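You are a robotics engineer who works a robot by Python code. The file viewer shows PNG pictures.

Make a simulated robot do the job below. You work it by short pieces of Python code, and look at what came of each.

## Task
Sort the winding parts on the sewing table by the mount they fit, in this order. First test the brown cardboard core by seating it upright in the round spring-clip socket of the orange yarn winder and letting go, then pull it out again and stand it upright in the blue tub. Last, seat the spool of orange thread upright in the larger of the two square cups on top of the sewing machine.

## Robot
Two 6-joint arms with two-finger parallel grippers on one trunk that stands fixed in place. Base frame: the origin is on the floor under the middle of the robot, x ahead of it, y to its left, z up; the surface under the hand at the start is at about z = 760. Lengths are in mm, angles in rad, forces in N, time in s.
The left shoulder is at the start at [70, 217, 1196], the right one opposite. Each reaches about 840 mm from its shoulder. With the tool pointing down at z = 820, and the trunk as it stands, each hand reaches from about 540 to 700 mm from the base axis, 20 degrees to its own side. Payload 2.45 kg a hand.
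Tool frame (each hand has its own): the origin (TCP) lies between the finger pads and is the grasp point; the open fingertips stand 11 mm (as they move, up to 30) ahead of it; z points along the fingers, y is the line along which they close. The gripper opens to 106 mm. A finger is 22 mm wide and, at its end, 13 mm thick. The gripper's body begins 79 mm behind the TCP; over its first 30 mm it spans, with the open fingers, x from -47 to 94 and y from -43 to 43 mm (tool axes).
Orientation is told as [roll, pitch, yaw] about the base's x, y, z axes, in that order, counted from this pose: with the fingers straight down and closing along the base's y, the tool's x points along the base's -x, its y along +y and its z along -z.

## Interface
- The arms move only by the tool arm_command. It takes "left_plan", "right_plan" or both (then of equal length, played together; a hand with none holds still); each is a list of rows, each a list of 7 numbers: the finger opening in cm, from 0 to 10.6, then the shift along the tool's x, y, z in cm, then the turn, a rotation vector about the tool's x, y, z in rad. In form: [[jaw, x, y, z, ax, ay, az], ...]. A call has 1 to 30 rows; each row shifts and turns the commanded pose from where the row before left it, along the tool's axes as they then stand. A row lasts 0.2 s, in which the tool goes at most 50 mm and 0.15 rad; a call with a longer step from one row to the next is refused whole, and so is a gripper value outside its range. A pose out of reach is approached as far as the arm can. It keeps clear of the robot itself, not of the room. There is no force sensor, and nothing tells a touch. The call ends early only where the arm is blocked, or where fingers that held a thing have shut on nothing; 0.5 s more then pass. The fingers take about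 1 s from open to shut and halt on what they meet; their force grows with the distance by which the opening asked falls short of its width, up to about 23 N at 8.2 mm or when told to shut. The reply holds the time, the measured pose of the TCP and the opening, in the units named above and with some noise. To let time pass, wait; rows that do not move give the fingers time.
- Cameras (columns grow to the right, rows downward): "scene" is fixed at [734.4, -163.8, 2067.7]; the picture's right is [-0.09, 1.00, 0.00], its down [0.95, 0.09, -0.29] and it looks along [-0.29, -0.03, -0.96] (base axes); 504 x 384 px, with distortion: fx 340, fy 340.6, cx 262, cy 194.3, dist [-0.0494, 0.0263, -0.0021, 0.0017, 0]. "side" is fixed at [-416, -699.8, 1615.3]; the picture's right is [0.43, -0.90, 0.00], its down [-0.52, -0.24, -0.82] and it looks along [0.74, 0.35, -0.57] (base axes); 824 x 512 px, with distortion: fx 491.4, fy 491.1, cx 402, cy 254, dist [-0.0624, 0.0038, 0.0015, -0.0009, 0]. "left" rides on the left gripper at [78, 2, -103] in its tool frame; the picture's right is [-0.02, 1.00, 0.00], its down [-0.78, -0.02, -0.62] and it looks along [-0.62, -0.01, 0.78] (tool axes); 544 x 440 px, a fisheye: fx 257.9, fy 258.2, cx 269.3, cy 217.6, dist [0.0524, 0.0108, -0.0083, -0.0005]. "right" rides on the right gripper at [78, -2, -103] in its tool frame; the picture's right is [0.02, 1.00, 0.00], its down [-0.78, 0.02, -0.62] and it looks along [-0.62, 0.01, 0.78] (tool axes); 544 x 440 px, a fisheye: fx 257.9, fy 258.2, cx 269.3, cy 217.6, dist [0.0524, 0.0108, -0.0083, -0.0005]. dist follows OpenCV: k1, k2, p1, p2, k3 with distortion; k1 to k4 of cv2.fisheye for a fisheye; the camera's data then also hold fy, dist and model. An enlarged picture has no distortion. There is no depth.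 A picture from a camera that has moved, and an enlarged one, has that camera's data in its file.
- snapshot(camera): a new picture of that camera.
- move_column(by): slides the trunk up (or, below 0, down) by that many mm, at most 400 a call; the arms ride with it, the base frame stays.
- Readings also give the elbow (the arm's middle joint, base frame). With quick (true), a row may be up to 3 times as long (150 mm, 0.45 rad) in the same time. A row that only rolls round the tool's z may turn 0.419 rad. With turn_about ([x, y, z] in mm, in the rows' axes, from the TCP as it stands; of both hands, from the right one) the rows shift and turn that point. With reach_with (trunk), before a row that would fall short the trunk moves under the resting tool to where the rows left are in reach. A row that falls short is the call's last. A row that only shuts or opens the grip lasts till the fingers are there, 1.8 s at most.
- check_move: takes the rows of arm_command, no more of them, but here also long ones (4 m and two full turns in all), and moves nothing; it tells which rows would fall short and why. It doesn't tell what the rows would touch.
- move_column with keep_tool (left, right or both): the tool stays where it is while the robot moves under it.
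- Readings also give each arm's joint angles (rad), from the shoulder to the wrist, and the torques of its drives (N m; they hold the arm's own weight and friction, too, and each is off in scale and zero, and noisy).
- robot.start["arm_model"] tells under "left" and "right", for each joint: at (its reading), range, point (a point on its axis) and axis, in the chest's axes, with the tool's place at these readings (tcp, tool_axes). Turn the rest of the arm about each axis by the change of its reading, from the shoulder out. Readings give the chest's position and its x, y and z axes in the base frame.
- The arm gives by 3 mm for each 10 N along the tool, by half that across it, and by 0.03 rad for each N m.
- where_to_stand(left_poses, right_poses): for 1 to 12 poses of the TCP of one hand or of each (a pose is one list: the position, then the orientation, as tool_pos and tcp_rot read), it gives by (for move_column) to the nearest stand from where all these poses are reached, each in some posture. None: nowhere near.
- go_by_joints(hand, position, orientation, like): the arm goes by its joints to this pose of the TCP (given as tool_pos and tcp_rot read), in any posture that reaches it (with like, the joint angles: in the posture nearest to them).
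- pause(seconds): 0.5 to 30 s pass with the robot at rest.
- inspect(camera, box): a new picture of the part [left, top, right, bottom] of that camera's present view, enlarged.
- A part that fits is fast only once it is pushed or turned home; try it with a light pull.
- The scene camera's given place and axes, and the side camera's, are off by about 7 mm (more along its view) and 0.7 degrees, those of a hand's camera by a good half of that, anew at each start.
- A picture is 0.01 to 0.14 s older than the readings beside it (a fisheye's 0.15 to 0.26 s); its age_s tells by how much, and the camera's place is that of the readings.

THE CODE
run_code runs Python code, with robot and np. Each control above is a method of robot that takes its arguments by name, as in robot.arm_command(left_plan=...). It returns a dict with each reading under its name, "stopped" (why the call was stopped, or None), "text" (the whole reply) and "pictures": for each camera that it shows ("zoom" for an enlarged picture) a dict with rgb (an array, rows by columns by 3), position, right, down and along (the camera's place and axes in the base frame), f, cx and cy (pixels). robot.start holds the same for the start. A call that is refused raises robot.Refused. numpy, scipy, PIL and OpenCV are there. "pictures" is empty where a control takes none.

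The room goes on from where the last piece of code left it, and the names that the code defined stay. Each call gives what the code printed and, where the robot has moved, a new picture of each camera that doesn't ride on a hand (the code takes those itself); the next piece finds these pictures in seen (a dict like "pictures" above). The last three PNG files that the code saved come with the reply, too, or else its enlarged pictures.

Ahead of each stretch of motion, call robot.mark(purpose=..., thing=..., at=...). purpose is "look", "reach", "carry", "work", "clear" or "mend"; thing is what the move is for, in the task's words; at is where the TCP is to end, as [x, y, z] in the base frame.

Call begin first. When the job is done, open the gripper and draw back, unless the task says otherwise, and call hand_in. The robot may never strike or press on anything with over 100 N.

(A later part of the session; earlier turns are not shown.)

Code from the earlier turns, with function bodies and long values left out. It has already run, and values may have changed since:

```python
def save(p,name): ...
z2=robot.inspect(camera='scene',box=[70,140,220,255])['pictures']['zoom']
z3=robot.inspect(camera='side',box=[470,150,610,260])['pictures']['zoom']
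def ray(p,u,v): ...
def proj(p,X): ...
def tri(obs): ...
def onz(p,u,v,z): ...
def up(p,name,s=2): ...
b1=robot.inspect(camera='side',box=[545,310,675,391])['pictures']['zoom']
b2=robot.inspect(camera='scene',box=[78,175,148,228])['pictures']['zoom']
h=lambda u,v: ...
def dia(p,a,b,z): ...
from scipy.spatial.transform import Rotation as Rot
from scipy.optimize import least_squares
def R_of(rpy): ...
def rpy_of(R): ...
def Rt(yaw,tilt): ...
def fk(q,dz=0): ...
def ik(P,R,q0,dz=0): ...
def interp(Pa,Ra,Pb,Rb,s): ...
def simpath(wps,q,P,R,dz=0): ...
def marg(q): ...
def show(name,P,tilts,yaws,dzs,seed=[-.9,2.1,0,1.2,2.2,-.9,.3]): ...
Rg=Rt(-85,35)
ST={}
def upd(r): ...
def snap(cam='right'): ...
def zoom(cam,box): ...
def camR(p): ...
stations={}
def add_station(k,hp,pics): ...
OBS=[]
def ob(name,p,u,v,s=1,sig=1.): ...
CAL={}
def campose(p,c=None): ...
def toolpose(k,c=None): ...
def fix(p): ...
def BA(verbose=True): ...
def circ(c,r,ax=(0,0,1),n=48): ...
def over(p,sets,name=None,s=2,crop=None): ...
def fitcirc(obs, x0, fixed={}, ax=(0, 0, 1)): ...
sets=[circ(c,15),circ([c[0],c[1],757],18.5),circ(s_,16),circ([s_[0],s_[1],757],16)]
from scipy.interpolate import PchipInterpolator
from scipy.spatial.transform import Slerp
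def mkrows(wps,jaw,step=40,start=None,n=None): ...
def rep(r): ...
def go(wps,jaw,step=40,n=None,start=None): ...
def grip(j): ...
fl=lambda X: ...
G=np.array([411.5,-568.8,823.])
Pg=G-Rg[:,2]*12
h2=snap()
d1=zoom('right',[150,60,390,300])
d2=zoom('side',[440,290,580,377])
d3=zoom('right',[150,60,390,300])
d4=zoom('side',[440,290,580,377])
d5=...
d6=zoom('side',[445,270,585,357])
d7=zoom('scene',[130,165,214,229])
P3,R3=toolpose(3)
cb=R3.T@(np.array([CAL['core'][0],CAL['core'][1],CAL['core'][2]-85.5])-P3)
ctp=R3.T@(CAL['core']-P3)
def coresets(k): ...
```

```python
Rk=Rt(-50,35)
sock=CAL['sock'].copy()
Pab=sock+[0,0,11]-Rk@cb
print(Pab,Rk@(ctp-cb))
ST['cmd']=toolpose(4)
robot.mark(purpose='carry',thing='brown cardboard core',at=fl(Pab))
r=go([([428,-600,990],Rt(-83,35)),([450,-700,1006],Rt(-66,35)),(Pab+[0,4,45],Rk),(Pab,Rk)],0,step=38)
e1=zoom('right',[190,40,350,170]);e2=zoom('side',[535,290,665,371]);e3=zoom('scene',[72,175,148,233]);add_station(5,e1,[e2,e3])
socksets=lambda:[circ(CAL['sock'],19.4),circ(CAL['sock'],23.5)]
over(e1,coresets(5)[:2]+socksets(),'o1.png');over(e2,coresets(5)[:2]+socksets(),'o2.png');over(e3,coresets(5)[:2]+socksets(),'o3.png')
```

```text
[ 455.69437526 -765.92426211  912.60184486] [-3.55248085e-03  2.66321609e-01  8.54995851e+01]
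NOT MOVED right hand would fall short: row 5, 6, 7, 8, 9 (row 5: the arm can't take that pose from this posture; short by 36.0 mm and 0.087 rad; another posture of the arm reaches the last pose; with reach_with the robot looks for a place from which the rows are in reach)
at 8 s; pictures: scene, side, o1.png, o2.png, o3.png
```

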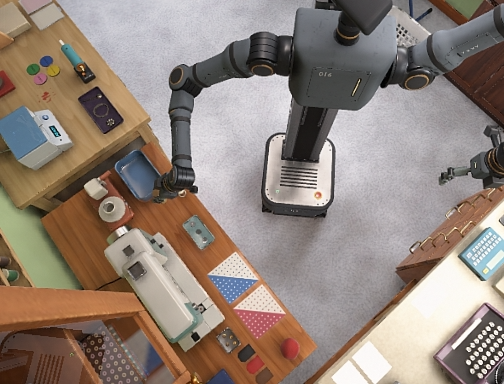

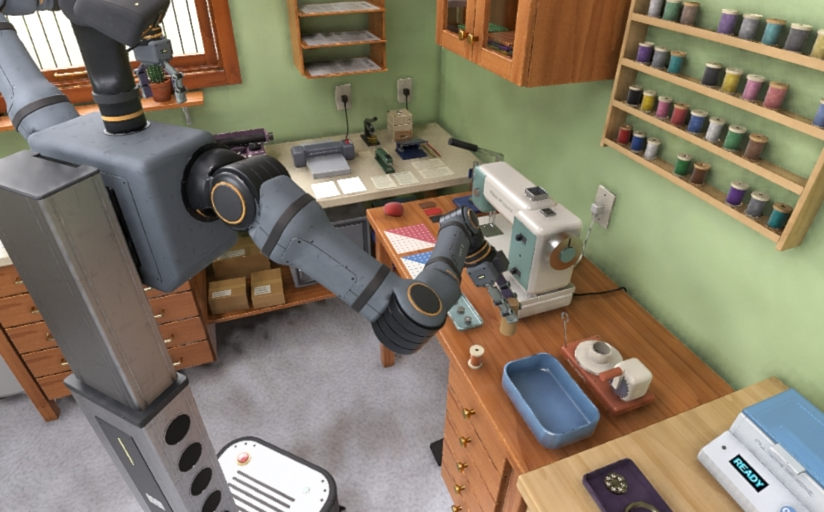

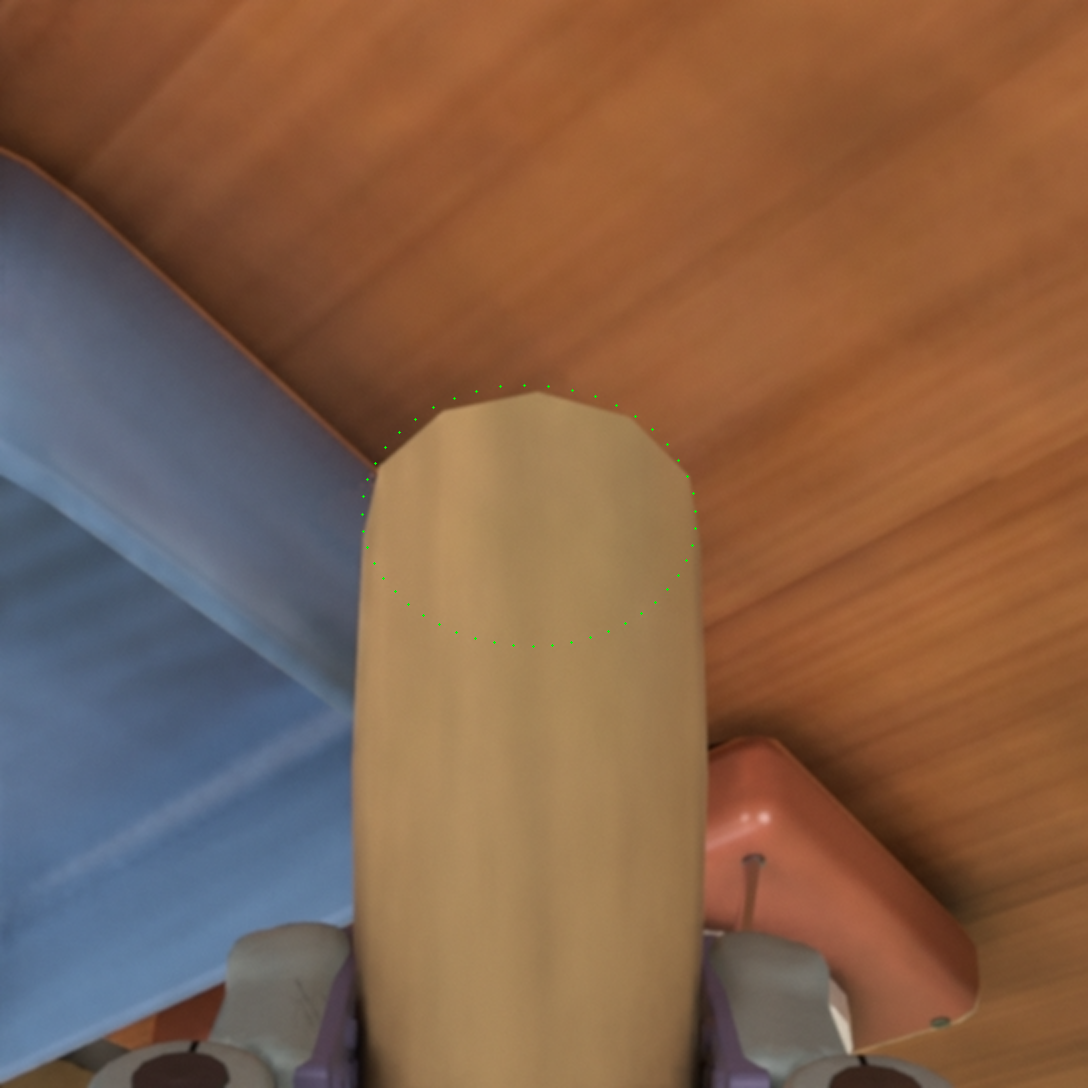

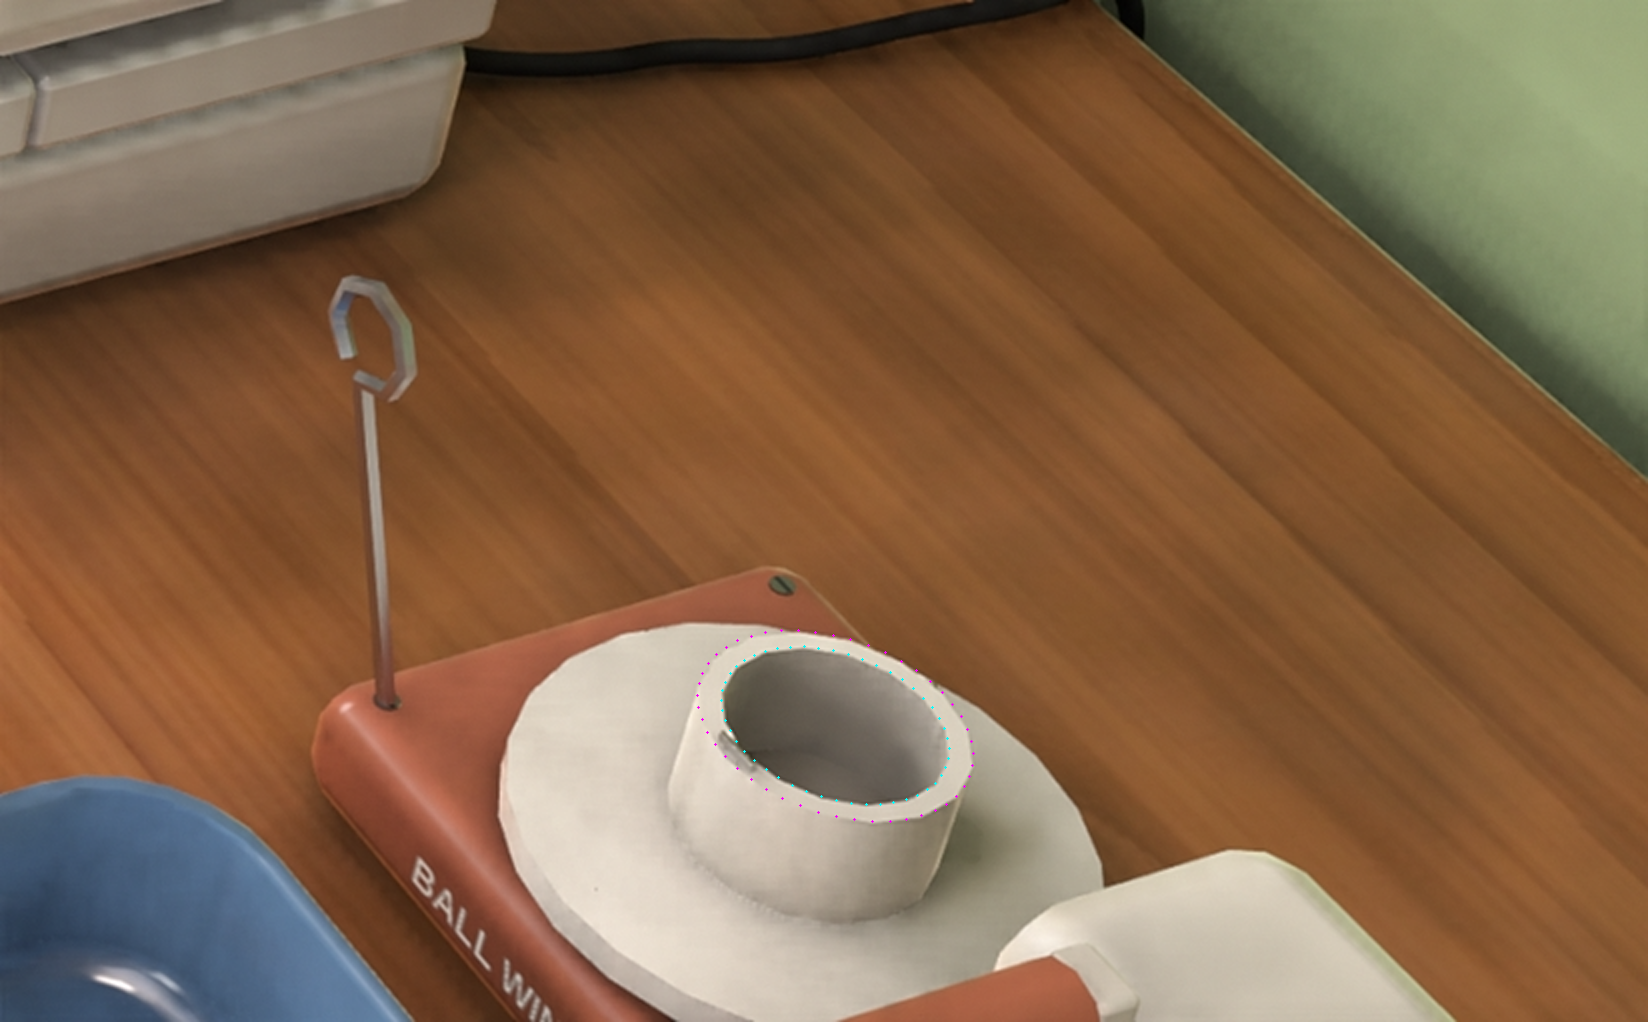

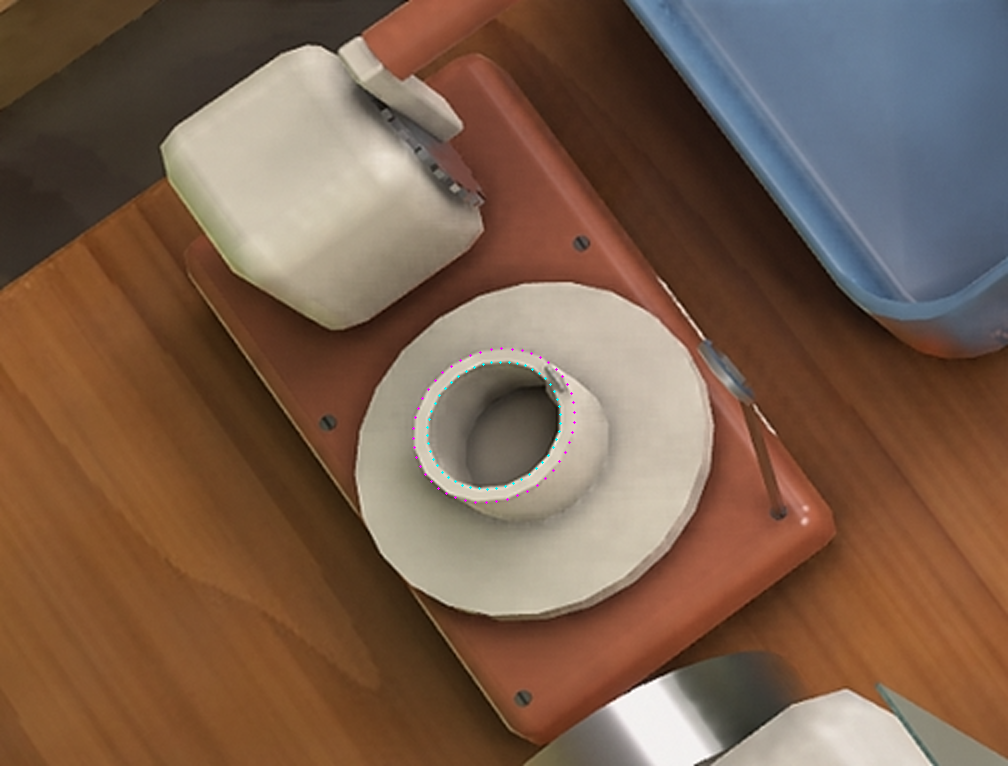

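```python
del stations[5]
def trial(wps,jaw=0,step=38,dz=None,ck=True):
    rows,poses=mkrows(wps,jaw,step,ST.get('cmd'));q=ST['q']
    for P,R in poses:
        q,e=ik(P,R,q,ST['dz'] if dz is None else dz);print(P.round(),np.degrees(rpy_of(R)).round(),q.round(2),round(e,1))
    if ck: print(robot.check_move(right_plan=rows)['text'])
w=[([428,-600,990],Rt(-83,35)),([450,-700,1006],Rt(-66,35)),(Pab+[0,4,45],Rk),(Pab,Rk)];trial(w,ck=False)
w=[([440,-605,985],Rt(-85,35)),([464,-700,1000],Rt(-76,35)),(Pab+[3,2,48],Rt(-58,35)),(Pab,Rk)];trial(w)
print('wheel',tri([(z3,533,483),(z2,158,302)]))
```

```text
[ 414. -564.  931.] [  0. -35. -85.] [-0.13  1.07  0.    1.79  0.45 -1.61  1.66] 0.0
[ 419. -575.  961.] [  0. -35. -84.] [-0.12  1.19  0.    1.8   0.56 -1.6   1.68] 0.0
[ 426. -594.  986.] [  0. -35. -83.] [-0.11  1.29  0.    1.77  0.67 -1.57  1.66] 0.0
[ 434. -620.  996.] [  0. -35. -79.] [-0.19  1.44  0.    1.71  0.8  -1.4   1.62] 0.0
[ 442. -657. 1003.] [  0. -35. -73.] [-0.27  1.57  0.    1.59  0.93 -1.2   1.51] 2.0
[ 449. -693. 1006.] [  0. -35. -67.] [-0.27  1.57  0.    1.46  0.99 -1.07  1.3 ] 2.2
[ 452. -722. 1000.] [  0. -35. -61.] [-0.29  1.57  0.    1.35  1.07 -0.93  1.11] 0.4
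[ 455. -749.  981.] [  0. -35. -55.] [-0.67  1.81  0.    1.2   1.47 -0.57  0.97] 0.0
[ 456. -762.  955.] [  0. -35. -50.] [-0.92  1.9   0.    1.08  1.88 -0.36  0.65] 0.0
[ 456. -765.  928.] [  0. -35. -50.] [-1.12  1.99  0.    1.    2.24 -0.26  0.47] 0.0
[ 456. -766.  913.] [  0. -35. -50.] [-1.23  2.04  0.    0.95  2.49 -0.21  0.3 ] 0.0
[ 416. -565.  930.] [  0. -35. -85.] [-0.11  1.04  0.    1.78  0.43 -1.62  1.65] 0.0
[ 426. -578.  958.] [  0. -35. -85.] [-0.05  1.1   0.    1.76  0.49 -1.64  1.61] 0.0
[ 437. -599.  982.] [  0. -35. -85.] [ 0.03  1.12  0.    1.69  0.51 -1.65  1.54] 0.0
[ 448. -628.  991.] [  0. -35. -83.] [ 0.08  1.13  0.    1.6   0.53 -1.59  1.43] 0.0
[ 459. -666.  998.] [  0. -35. -79.] [ 0.15  1.13  0.    1.46  0.53 -1.49  1.27] 0.0
[ 464. -700. 1000.] [  0. -35. -76.] [ 0.21  1.13  0.    1.34  0.55 -1.4   1.13] 0.0
[ 463. -729.  994.] [ -0. -35. -70.] [ 0.18  1.18  0.    1.24  0.64 -1.26  0.98] 0.0
[ 461. -754.  978.] [ -0. -35. -63.] [ 0.18  1.18  0.    1.13  0.72 -1.12  0.8 ] 0.0
[ 458. -764.  958.] [  0. -35. -57.] [ 0.15  1.17  0.    1.06  0.8  -1.    0.64] 0.0
[ 457. -766.  930.] [  0. -35. -52.] [ 0.14  1.14  0.    1.    0.84 -0.91  0.51] 0.0
[ 456. -766.  913.] [  0. -35. -50.] [ 0.15  1.11  0.    0.96  0.86 -0.86  0.43] 0.0
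every row is in reach
wheel (array([ 570.1, -654. ,  981.2]), [3.3, 3.3])
at 8 s; pictures: scene, side
```

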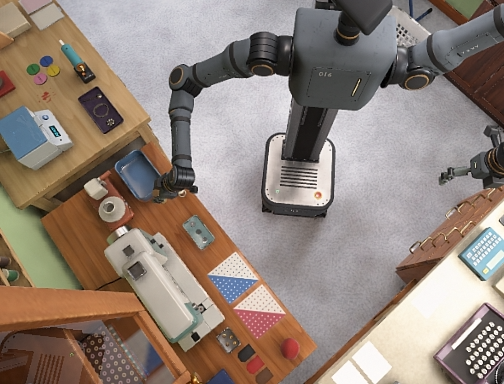

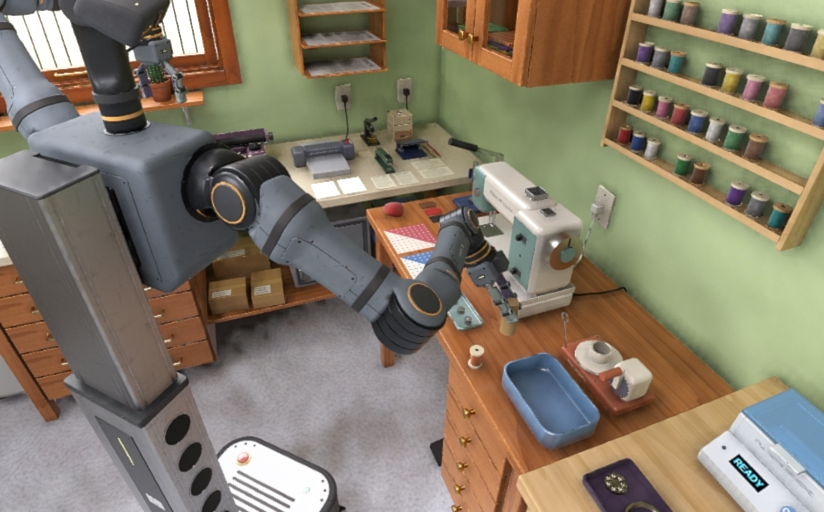

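```python
def go(wps,jaw,step=40,n=None,start=None,settle=1):
    rows,poses=mkrows(wps,jaw,step,start or ST.get('cmd'),n)
    rows+=[[rows[-1][0],0,0,0,0,0,0]]*settle
    ck=robot.check_move(right_plan=rows)['text']
    if 'every row' not in ck: raise RuntimeError('NOT MOVED '+ck)
    r=robot.arm_command(right_plan=rows);rep(r);ST['cmd']=poses[-1]
    print('  err',(ST['P']-poses[-1][0]).round(1),Rot.from_matrix(ST['R']@poses[-1][1].T).as_rotvec().round(3));return r
robot.mark(purpose='carry',thing='brown cardboard core',at=fl(Pab))
r=go(w,0,step=38)
e1=zoom('right',[190,40,350,170]);e2=zoom('side',[535,290,665,371]);e3=zoom('scene',[72,175,148,233]);add_station(5,e1,[e2,e3])
over(e1,coresets(5)[:2]+socksets(),'o1.png');over(e2,coresets(5)[:2]+socksets(),'o2.png');over(e3,coresets(5)[:2]+socksets(),'o3.png')
```

```text
t 11.3 stopped None P [ 456.7 -766.7  912.7] rot [0.0, -0.614, -0.873] op 31.5 q [ 0.115  1.124  0.     0.977  0.876 -0.853  0.45 ] tq [10.55 20.01  0.44  3.43 -0.32  0.59  0.09] dz 78.5
  err [ 1.  -0.8  0.1] [-0.002 -0.002 -0.   ]
at 11 s; pictures: scene, side, o1.png, o2.png, o3.png
```

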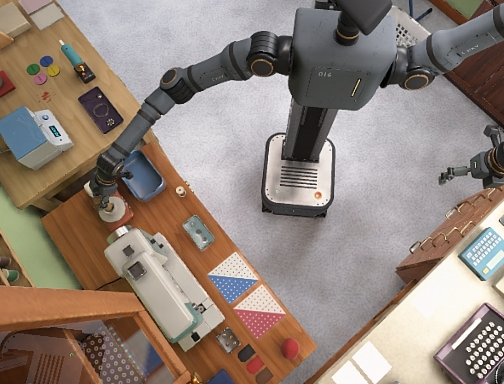

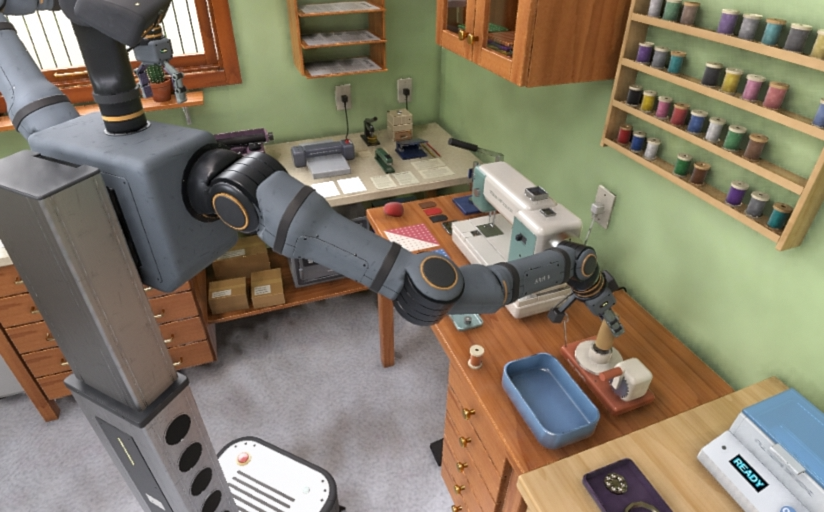

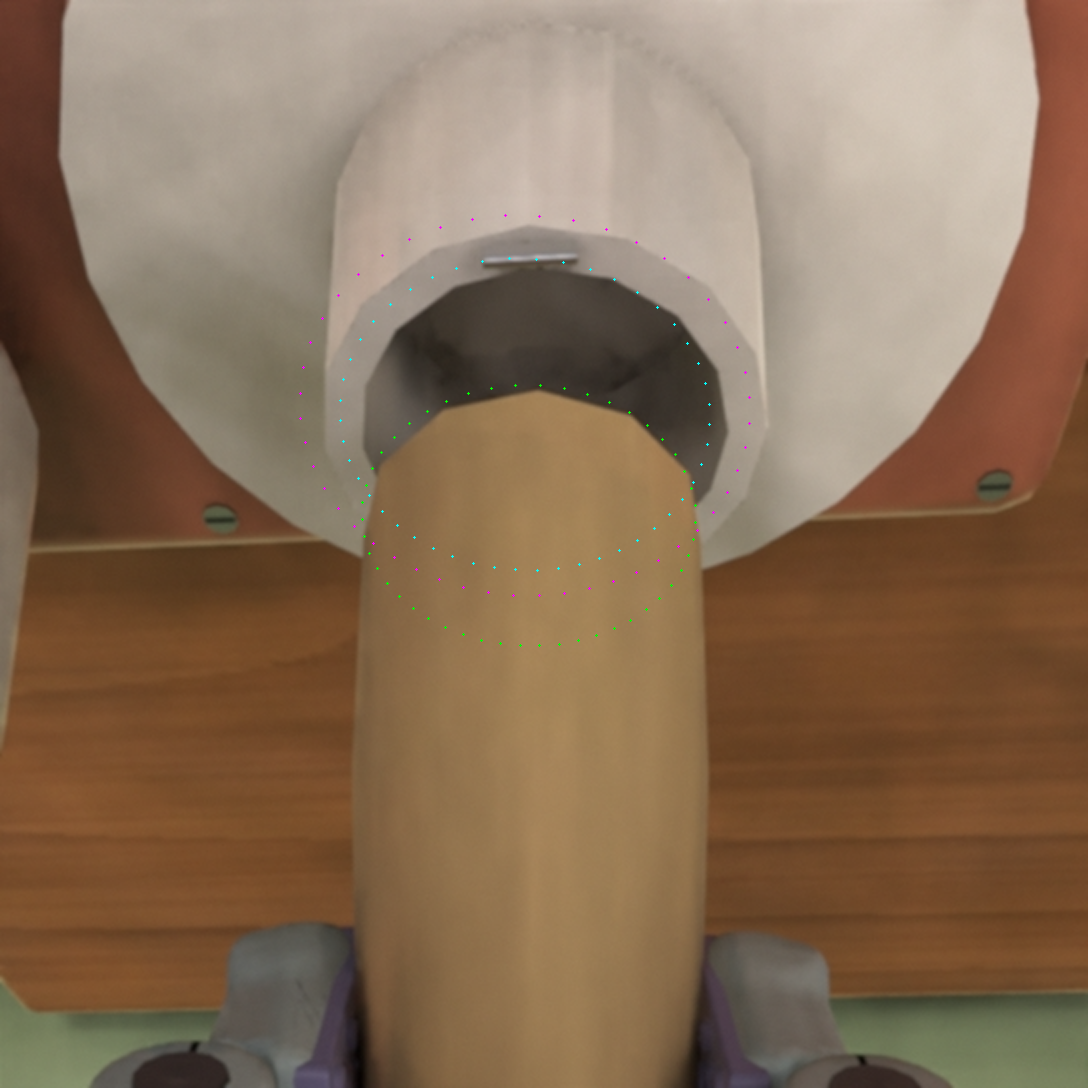

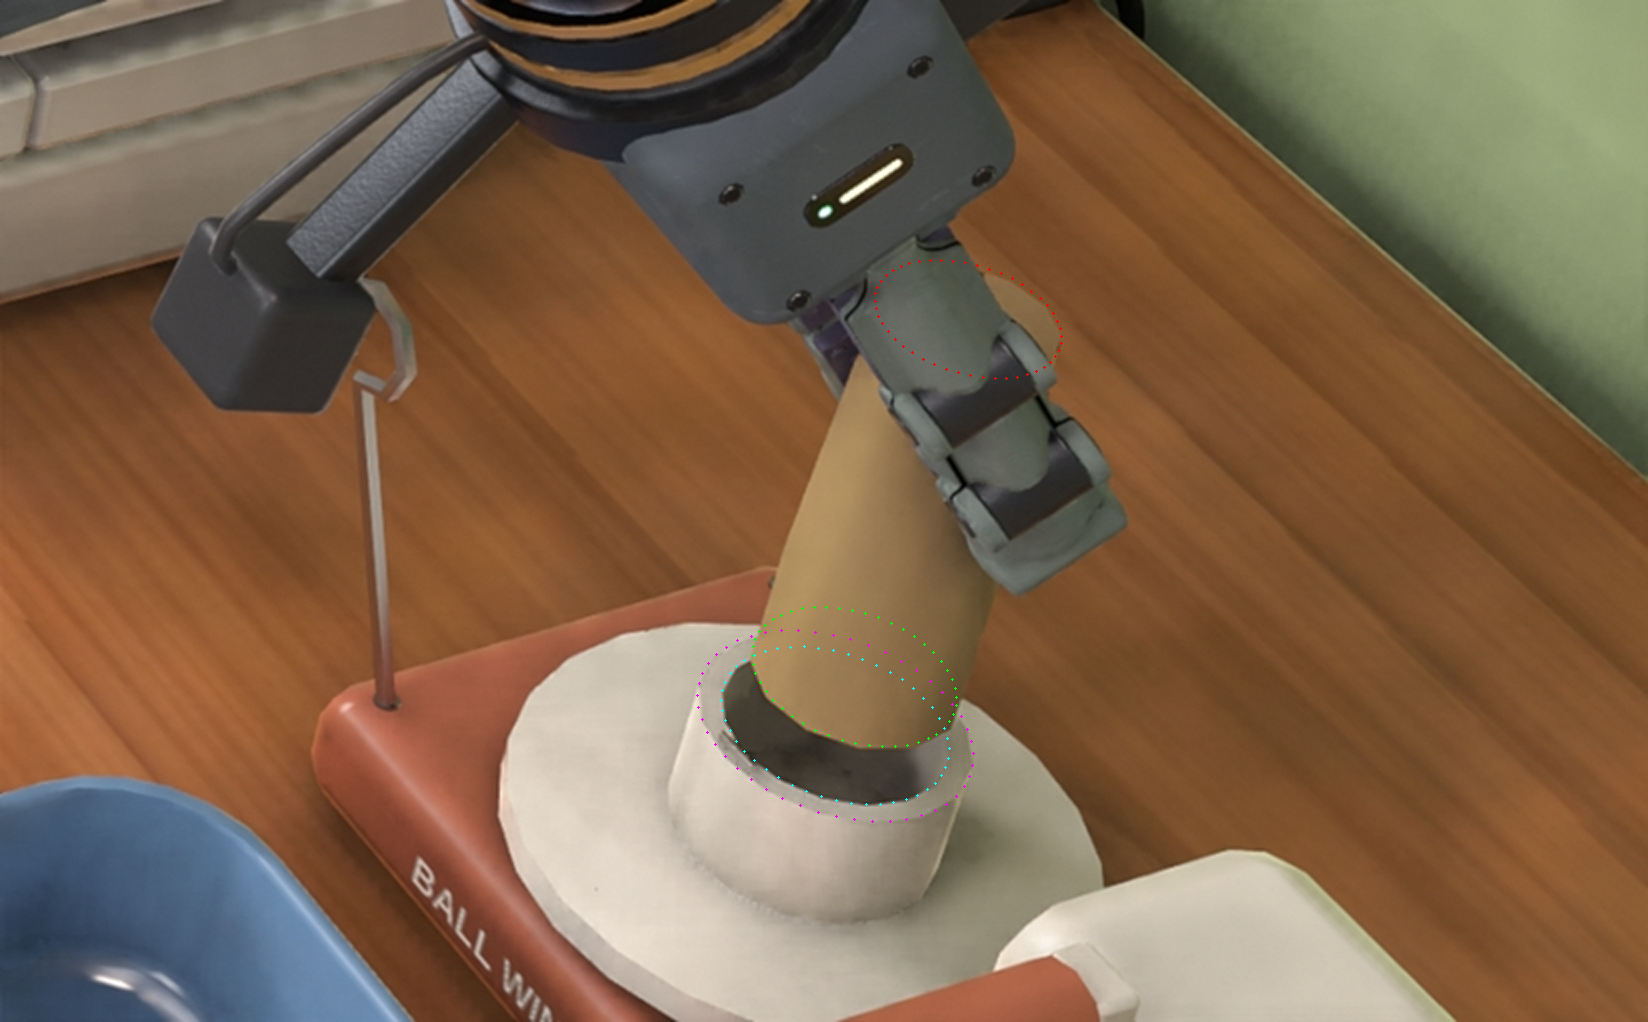

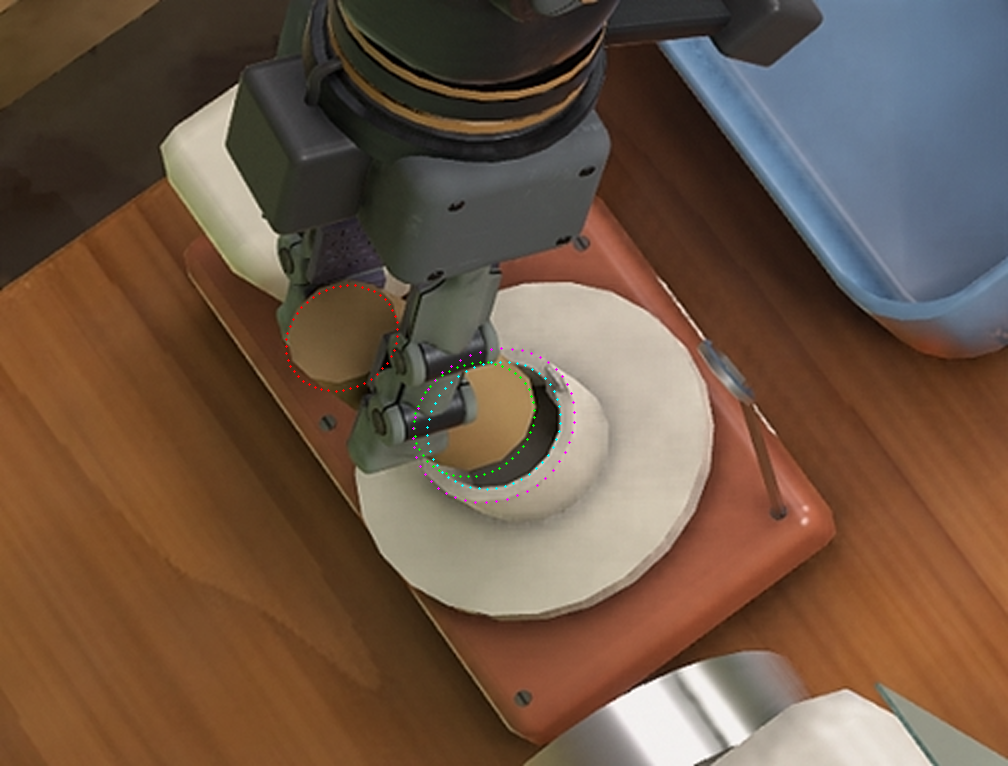

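```python
import inspect as _i
outer=[(364,301),(438,248),(532,226),(630,240),(708,286),(756,354),(766,428),(741,496),(326,444),(356,511)]
inner=[(365,387),(397,329),(456,286),(535,268),(614,278),(679,315),(718,371),(727,433),(708,489),(364,447)]
fo=fitcirc([(e1,outer,2)],[459,-772,824,23],{2:824});fi=fitcirc([(e1,inner,2)],[459,-772,824,19],{2:824});print(fo,fi)
uv=proj(fix(e1),(fo[0][:3]+fi[0][:3])/2)[0];ob('sock',e1,*uv)
ob('scr2',e1,994,485,2);ob('scr3',e1,220,518,2);ob('scr3',b2,268,461,2);ob('scr3',e3,327,423,2)
def refine_station(k,obs,sp=3,sr=.006):
    def f(d):
        c=dict(CAL);c[('st',k)]=d;res=[]
        for n,p,u,v,s in obs:
            if isinstance(n,tuple):
                P,R=toolpose(k,c);X=P+R@(c[n[0]]*[n[1],n[2],1])
            else: X=c[n]
            dd=camR(p).T@ray(p,u,v)[1];o,R=campose(p,c);e=R.T@(X-o);res+=list((e[:2]/e[2]-dd[:2]/dd[2])*p['f']/s)
        return np.r_[res,d[:3]/sp,d[3:]/sr]
    s=least_squares(f,np.zeros(6),x_scale='jac');CAL[('st',k)]=s.x;print('station',k,s.x.round(4),s.fun.round(1))
ob(('A31',-1,1),e3,399,367,2);ob(('B31',-1,1),e3,378,423,2);ob(('B31',-1,-1),e3,287,260,2)
refine_station(5,[o for o in OBS if o[1].get('st')==5])
botH=[(378,468),(443,409),(539,390),(633,415),(690,476)]
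ft=fitcirc([(e3,[(286,345),(291,315),(315,291),(345,282),(375,287),(396,309),(303,372),(330,384),(360,381)],2),(e2,[(990,274),(1022,286),(1048,306),(1060,333)],2)],[459,-772,920,15],{3:15});print('top',ft)
for fx in ({},{3:17.2}):
    fb=fitcirc([(e1,botH,2),(e2,[(752,660),(766,697),(806,729),(857,746),(906,747),(942,731)],2),(e3,[(466,471),(495,465),(520,447),(534,420),(534,394),(520,371),(496,361)],2)],[459,-772,835,17],fx);print('bottom',fb)
print('sock',CAL['sock'],fitcirc([(e1,inner,2),(e2,[(722,692),(737,664),(756,768),(812,796),(868,804),(916,795),(945,768)],2),(e3,[(560,405),(558,436),(540,466),(511,484),(478,488),(449,477)],2)],[459,-772,824,19]))
P,R=toolpose(5);print(P+R@cb,P+R@ctp)
```

```text
(array([ 461.5, -770.8,  824. ,   23.3]), np.float64(0.08)) (array([ 461.6, -770.8,  824. ,   19.3]), np.float64(0.06))
Traceback (most recent call last):
  File "code21", line 19, in <module>
    refine_station(5,[o for o in OBS if o[1].get('st')==5])
    ~~~~~~~~~~~~~~^^^^^^^^^^^^^^^^^^^^^^^^^^^^^^^^^^^^^^^^^
  File "code21", line 17, in refine_station
    s=least_squares(f,np.zeros(6),x_scale='jac');CAL[('st',k)]=s.x;print('station',k,s.x.round(4),s.fun.round(1))
  File "code21", line 14, in f
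    else: X=c[n]
            ~^^^
KeyError: 'scr3'
at 11 s; pictures: none, as the robot has not moved
```

```python
CAL['scr3']=onz(fix(b2),*h(268,461),CAL['scr2'][2])
refine_station(5,[o for o in OBS if o[1].get('st')==5])
botH=[(378,468),(443,409),(539,390),(633,415),(690,476)]
ft=fitcirc([(e3,[(286,345),(291,315),(315,291),(345,282),(375,287),(396,309),(303,372),(330,384),(360,381)],2),(e2,[(990,274),(1022,286),(1048,306),(1060,333)],2)],[459,-772,920,15],{3:15});print('top',ft)
for fx in ({},{3:17.2}):
    fb=fitcirc([(e1,botH,2),(e2,[(752,660),(766,697),(806,729),(857,746),(906,747),(942,731)],2),(e3,[(466,471),(495,465),(520,447),(534,420),(534,394),(520,371),(496,361)],2)],[459,-772,835,17],fx);print('bottom',fb)
print('sock',CAL['sock'],fitcirc([(e1,inner,2),(e2,[(722,692),(737,664),(756,768),(812,796),(868,804),(916,795),(945,768)],2),(e3,[(560,405),(558,436),(540,466),(511,484),(478,488),(449,477)],2)],[459,-772,824,19]))
P,R=toolpose(5);print(P+R@cb,P+R@ctp)
print('floor',fitcirc([(b2,[(419,500),(424,468),(440,443),(468,425),(500,421)],2),(b1,[(322,250),(350,254),(372,268)],1)],[459.5,-771.6,799,19.3],{0:459.5,1:-771.6,3:19.2}))
```

```text
station 5 [-1.945e+00 -8.290e-01  3.633e-01  2.600e-03  5.300e-03  1.900e-03] [ 0.2  0.4 -0.1 -0.3 -0.  -0.3  0.3 -0.3  0.  -1.   0.5  0.9 -0.3  0.4
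 -0.6 -0.3  0.1  0.4  0.9  0.3]
top (array([ 459.4, -771.6,  921.3,   15. ]), np.float64(0.32))
bottom (array([ 459.4, -772.1,  835.6,   17.1]), np.float64(0.29))
bottom (array([ 459.4, -772.1,  835.6,   17.2]), np.float64(0.28))
sock [ 459.49076059 -771.58427418  824.04446623] (array([ 459.4, -771.5,  823.8,   19.4]), np.float64(0.21))
[ 458.53310489 -772.80292395  835.58440393] [ 458.79823996 -772.53272985  921.0835659 ]
floor (array([ 459.5, -771.6,  798.1,   19.2]), np.float64(0.32))
at 11 s; pictures: none, as the robot has not moved
```

```python
Pc,Rc=ST['cmd'];Pab=Pc.copy();Pm5=ST['P'].copy()
robot.mark(purpose='carry',thing='brown cardboard core into the spring-clip socket',at=fl(Pc+[0,.5,-19]))
r=go([(Pc+[0,.5,-8],Rc),(Pc+[0,.5,-19],Rc)],0,n=4)
def look_sock(k):
    e1=zoom('right',[190,40,350,170]);e2=zoom('side',[535,290,665,371]);e3=zoom('scene',[72,175,148,233]);add_station(k,e1,[e2,e3]);CAL[('st',k)]=CAL[('st',5)].copy()
    over(e1,coresets(k)[:2]+socksets(),'o1.png');over(e2,coresets(k)[:2]+socksets(),'o2.png');over(e3,coresets(k)[:2]+socksets(),'o3.png');return e1,e2,e3
P,R=toolpose(5);cb=R.T@(fb[0][:3]-P);ctp=R.T@(ft[0][:3]-P)
f1,f2,f3=look_sock(6)
```

```text
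t 12.7 stopped None P [ 456.2 -767.3  894.8] rot [0.0, -0.618, -0.872] op 31.5 q [ 0.154  1.073  0.     0.925  0.836 -0.824  0.419] tq [10.16 17.7   0.62  3.23 -0.24  0.28  0.1 ] dz 78.5
  err [ 0.5 -1.9  1.2] [-0.005 -0.005  0.001]
at 13 s; pictures: scene, side, o1.png, o2.png, o3.png
```

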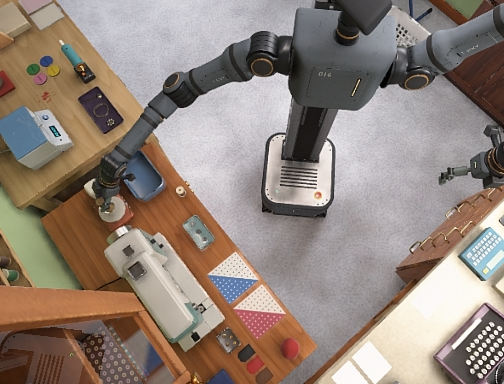

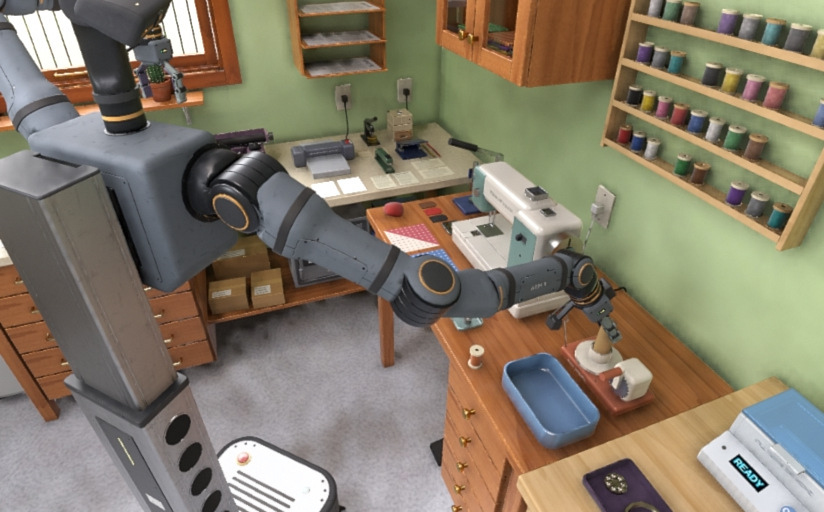

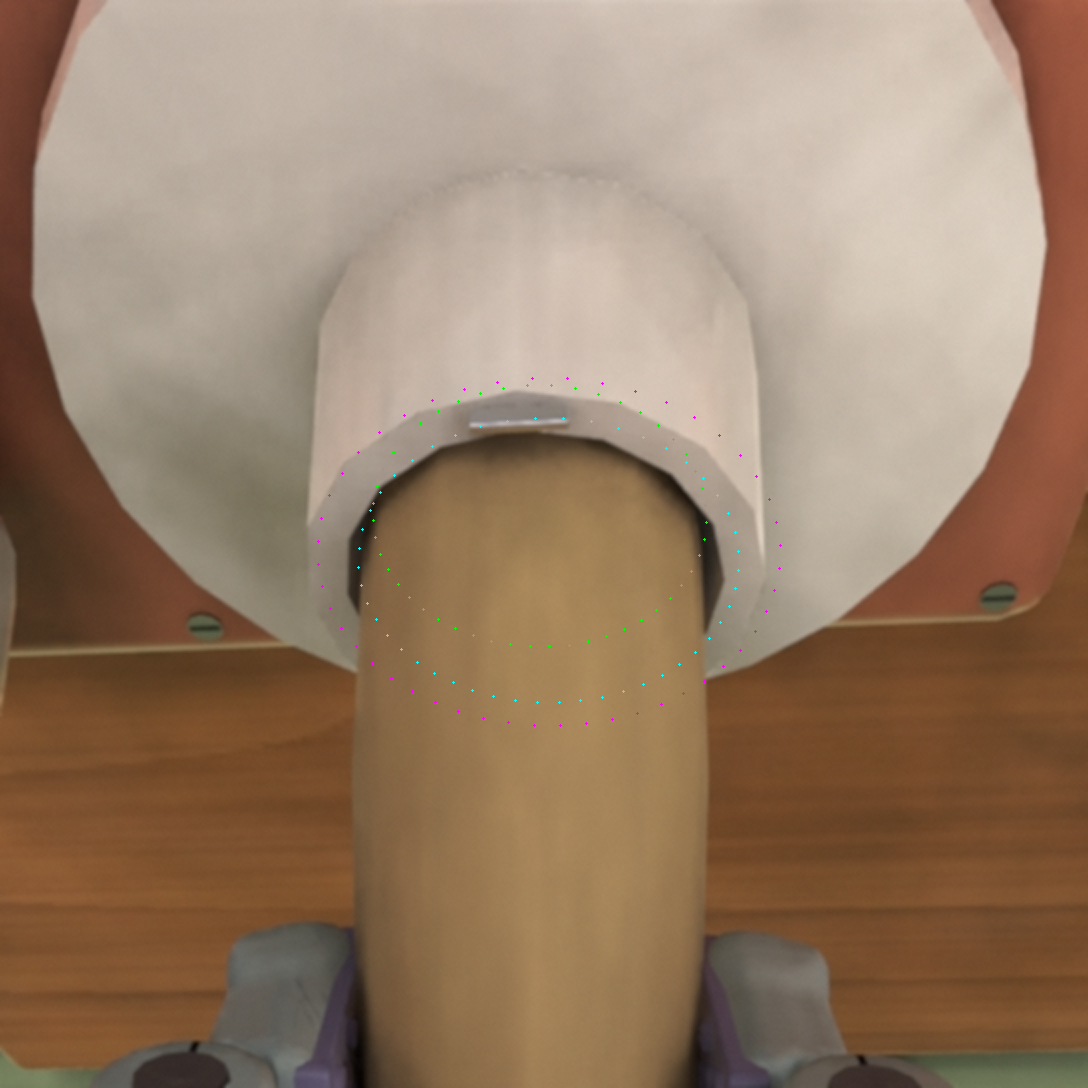

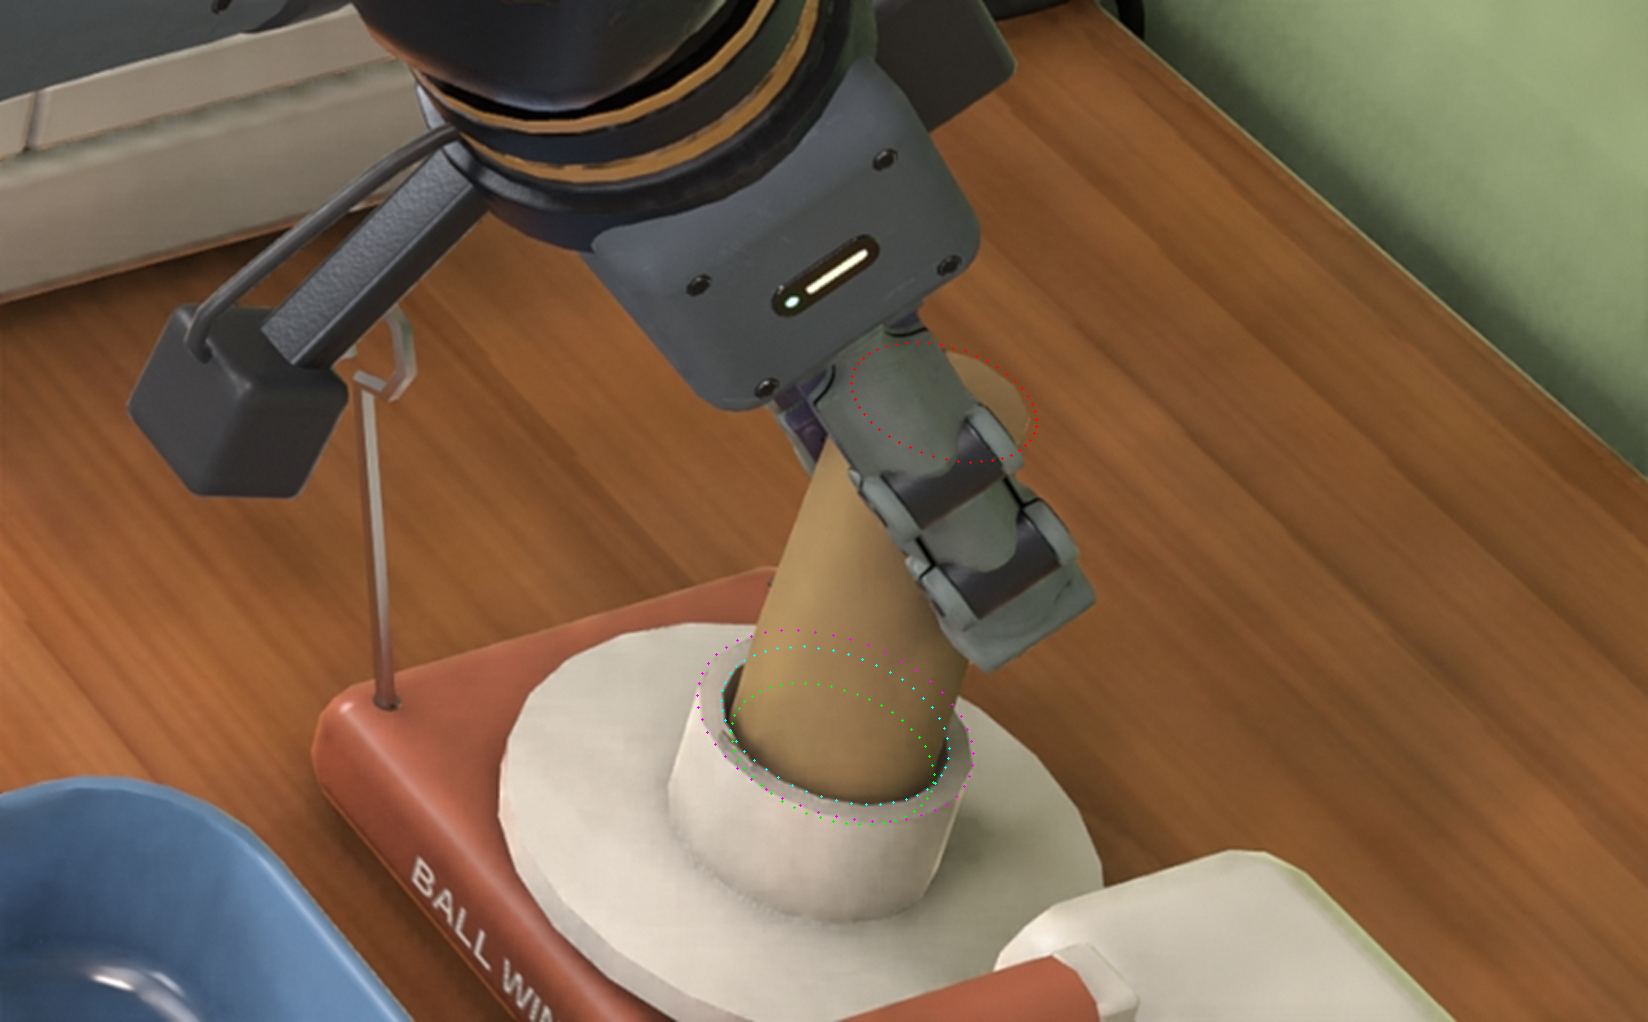

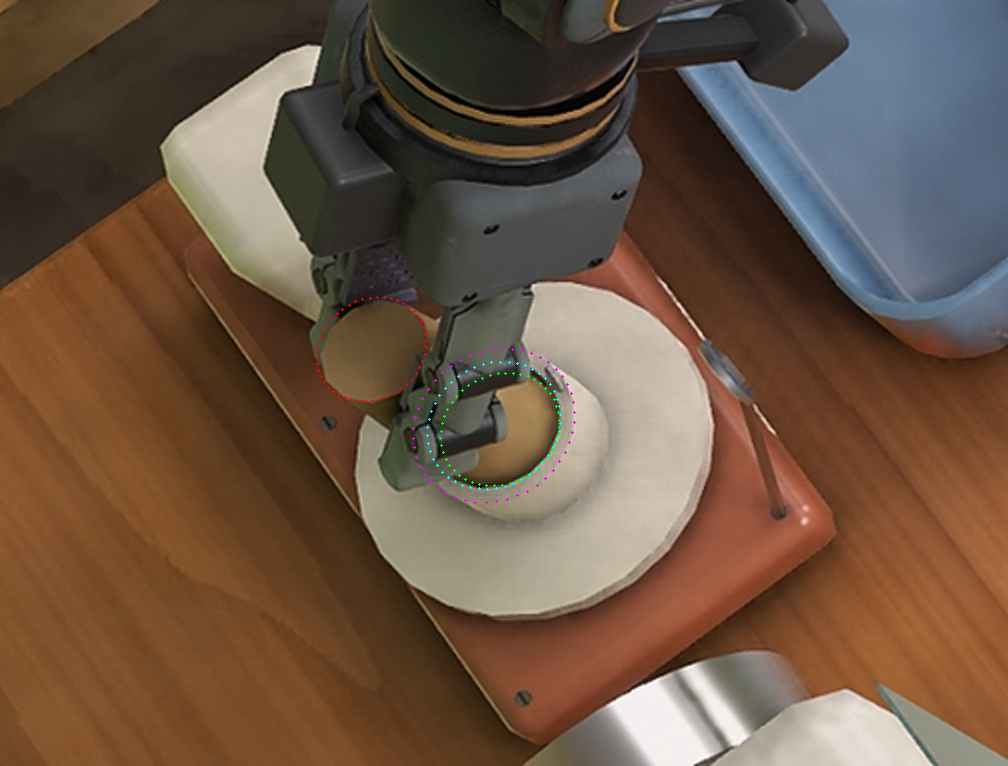

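```python
Pc,Rc=ST['cmd']
robot.mark(purpose='work',thing='press the brown cardboard core home in the spring-clip socket',at=fl(Pc+[0,0,-19]))
r=go([(Pc+[0,0,-23],Rc)],0,n=6)
f1,f2,f3=look_sock(7)
P,R=toolpose(7);print(P+R@cb,P+R@ctp)
```

```text
t 14.5 stopped None P [ 455.2 -767.3  873.7] rot [-0.002, -0.619, -0.87] op 31.5 q [ 0.206  1.018  0.     0.848  0.798 -0.789  0.367] tq [ 6.93 12.15  0.22  2.27  0.12 -0.42  0.03] dz 80.0
  err [-0.5 -1.9  3.1] [-0.007 -0.004  0.002]
[ 458.13135932 -772.64453682  796.93386874] [ 457.97111311 -771.8982179   882.63192782]
at 15 s; pictures: scene, side, o1.png, o2.png, o3.png
```

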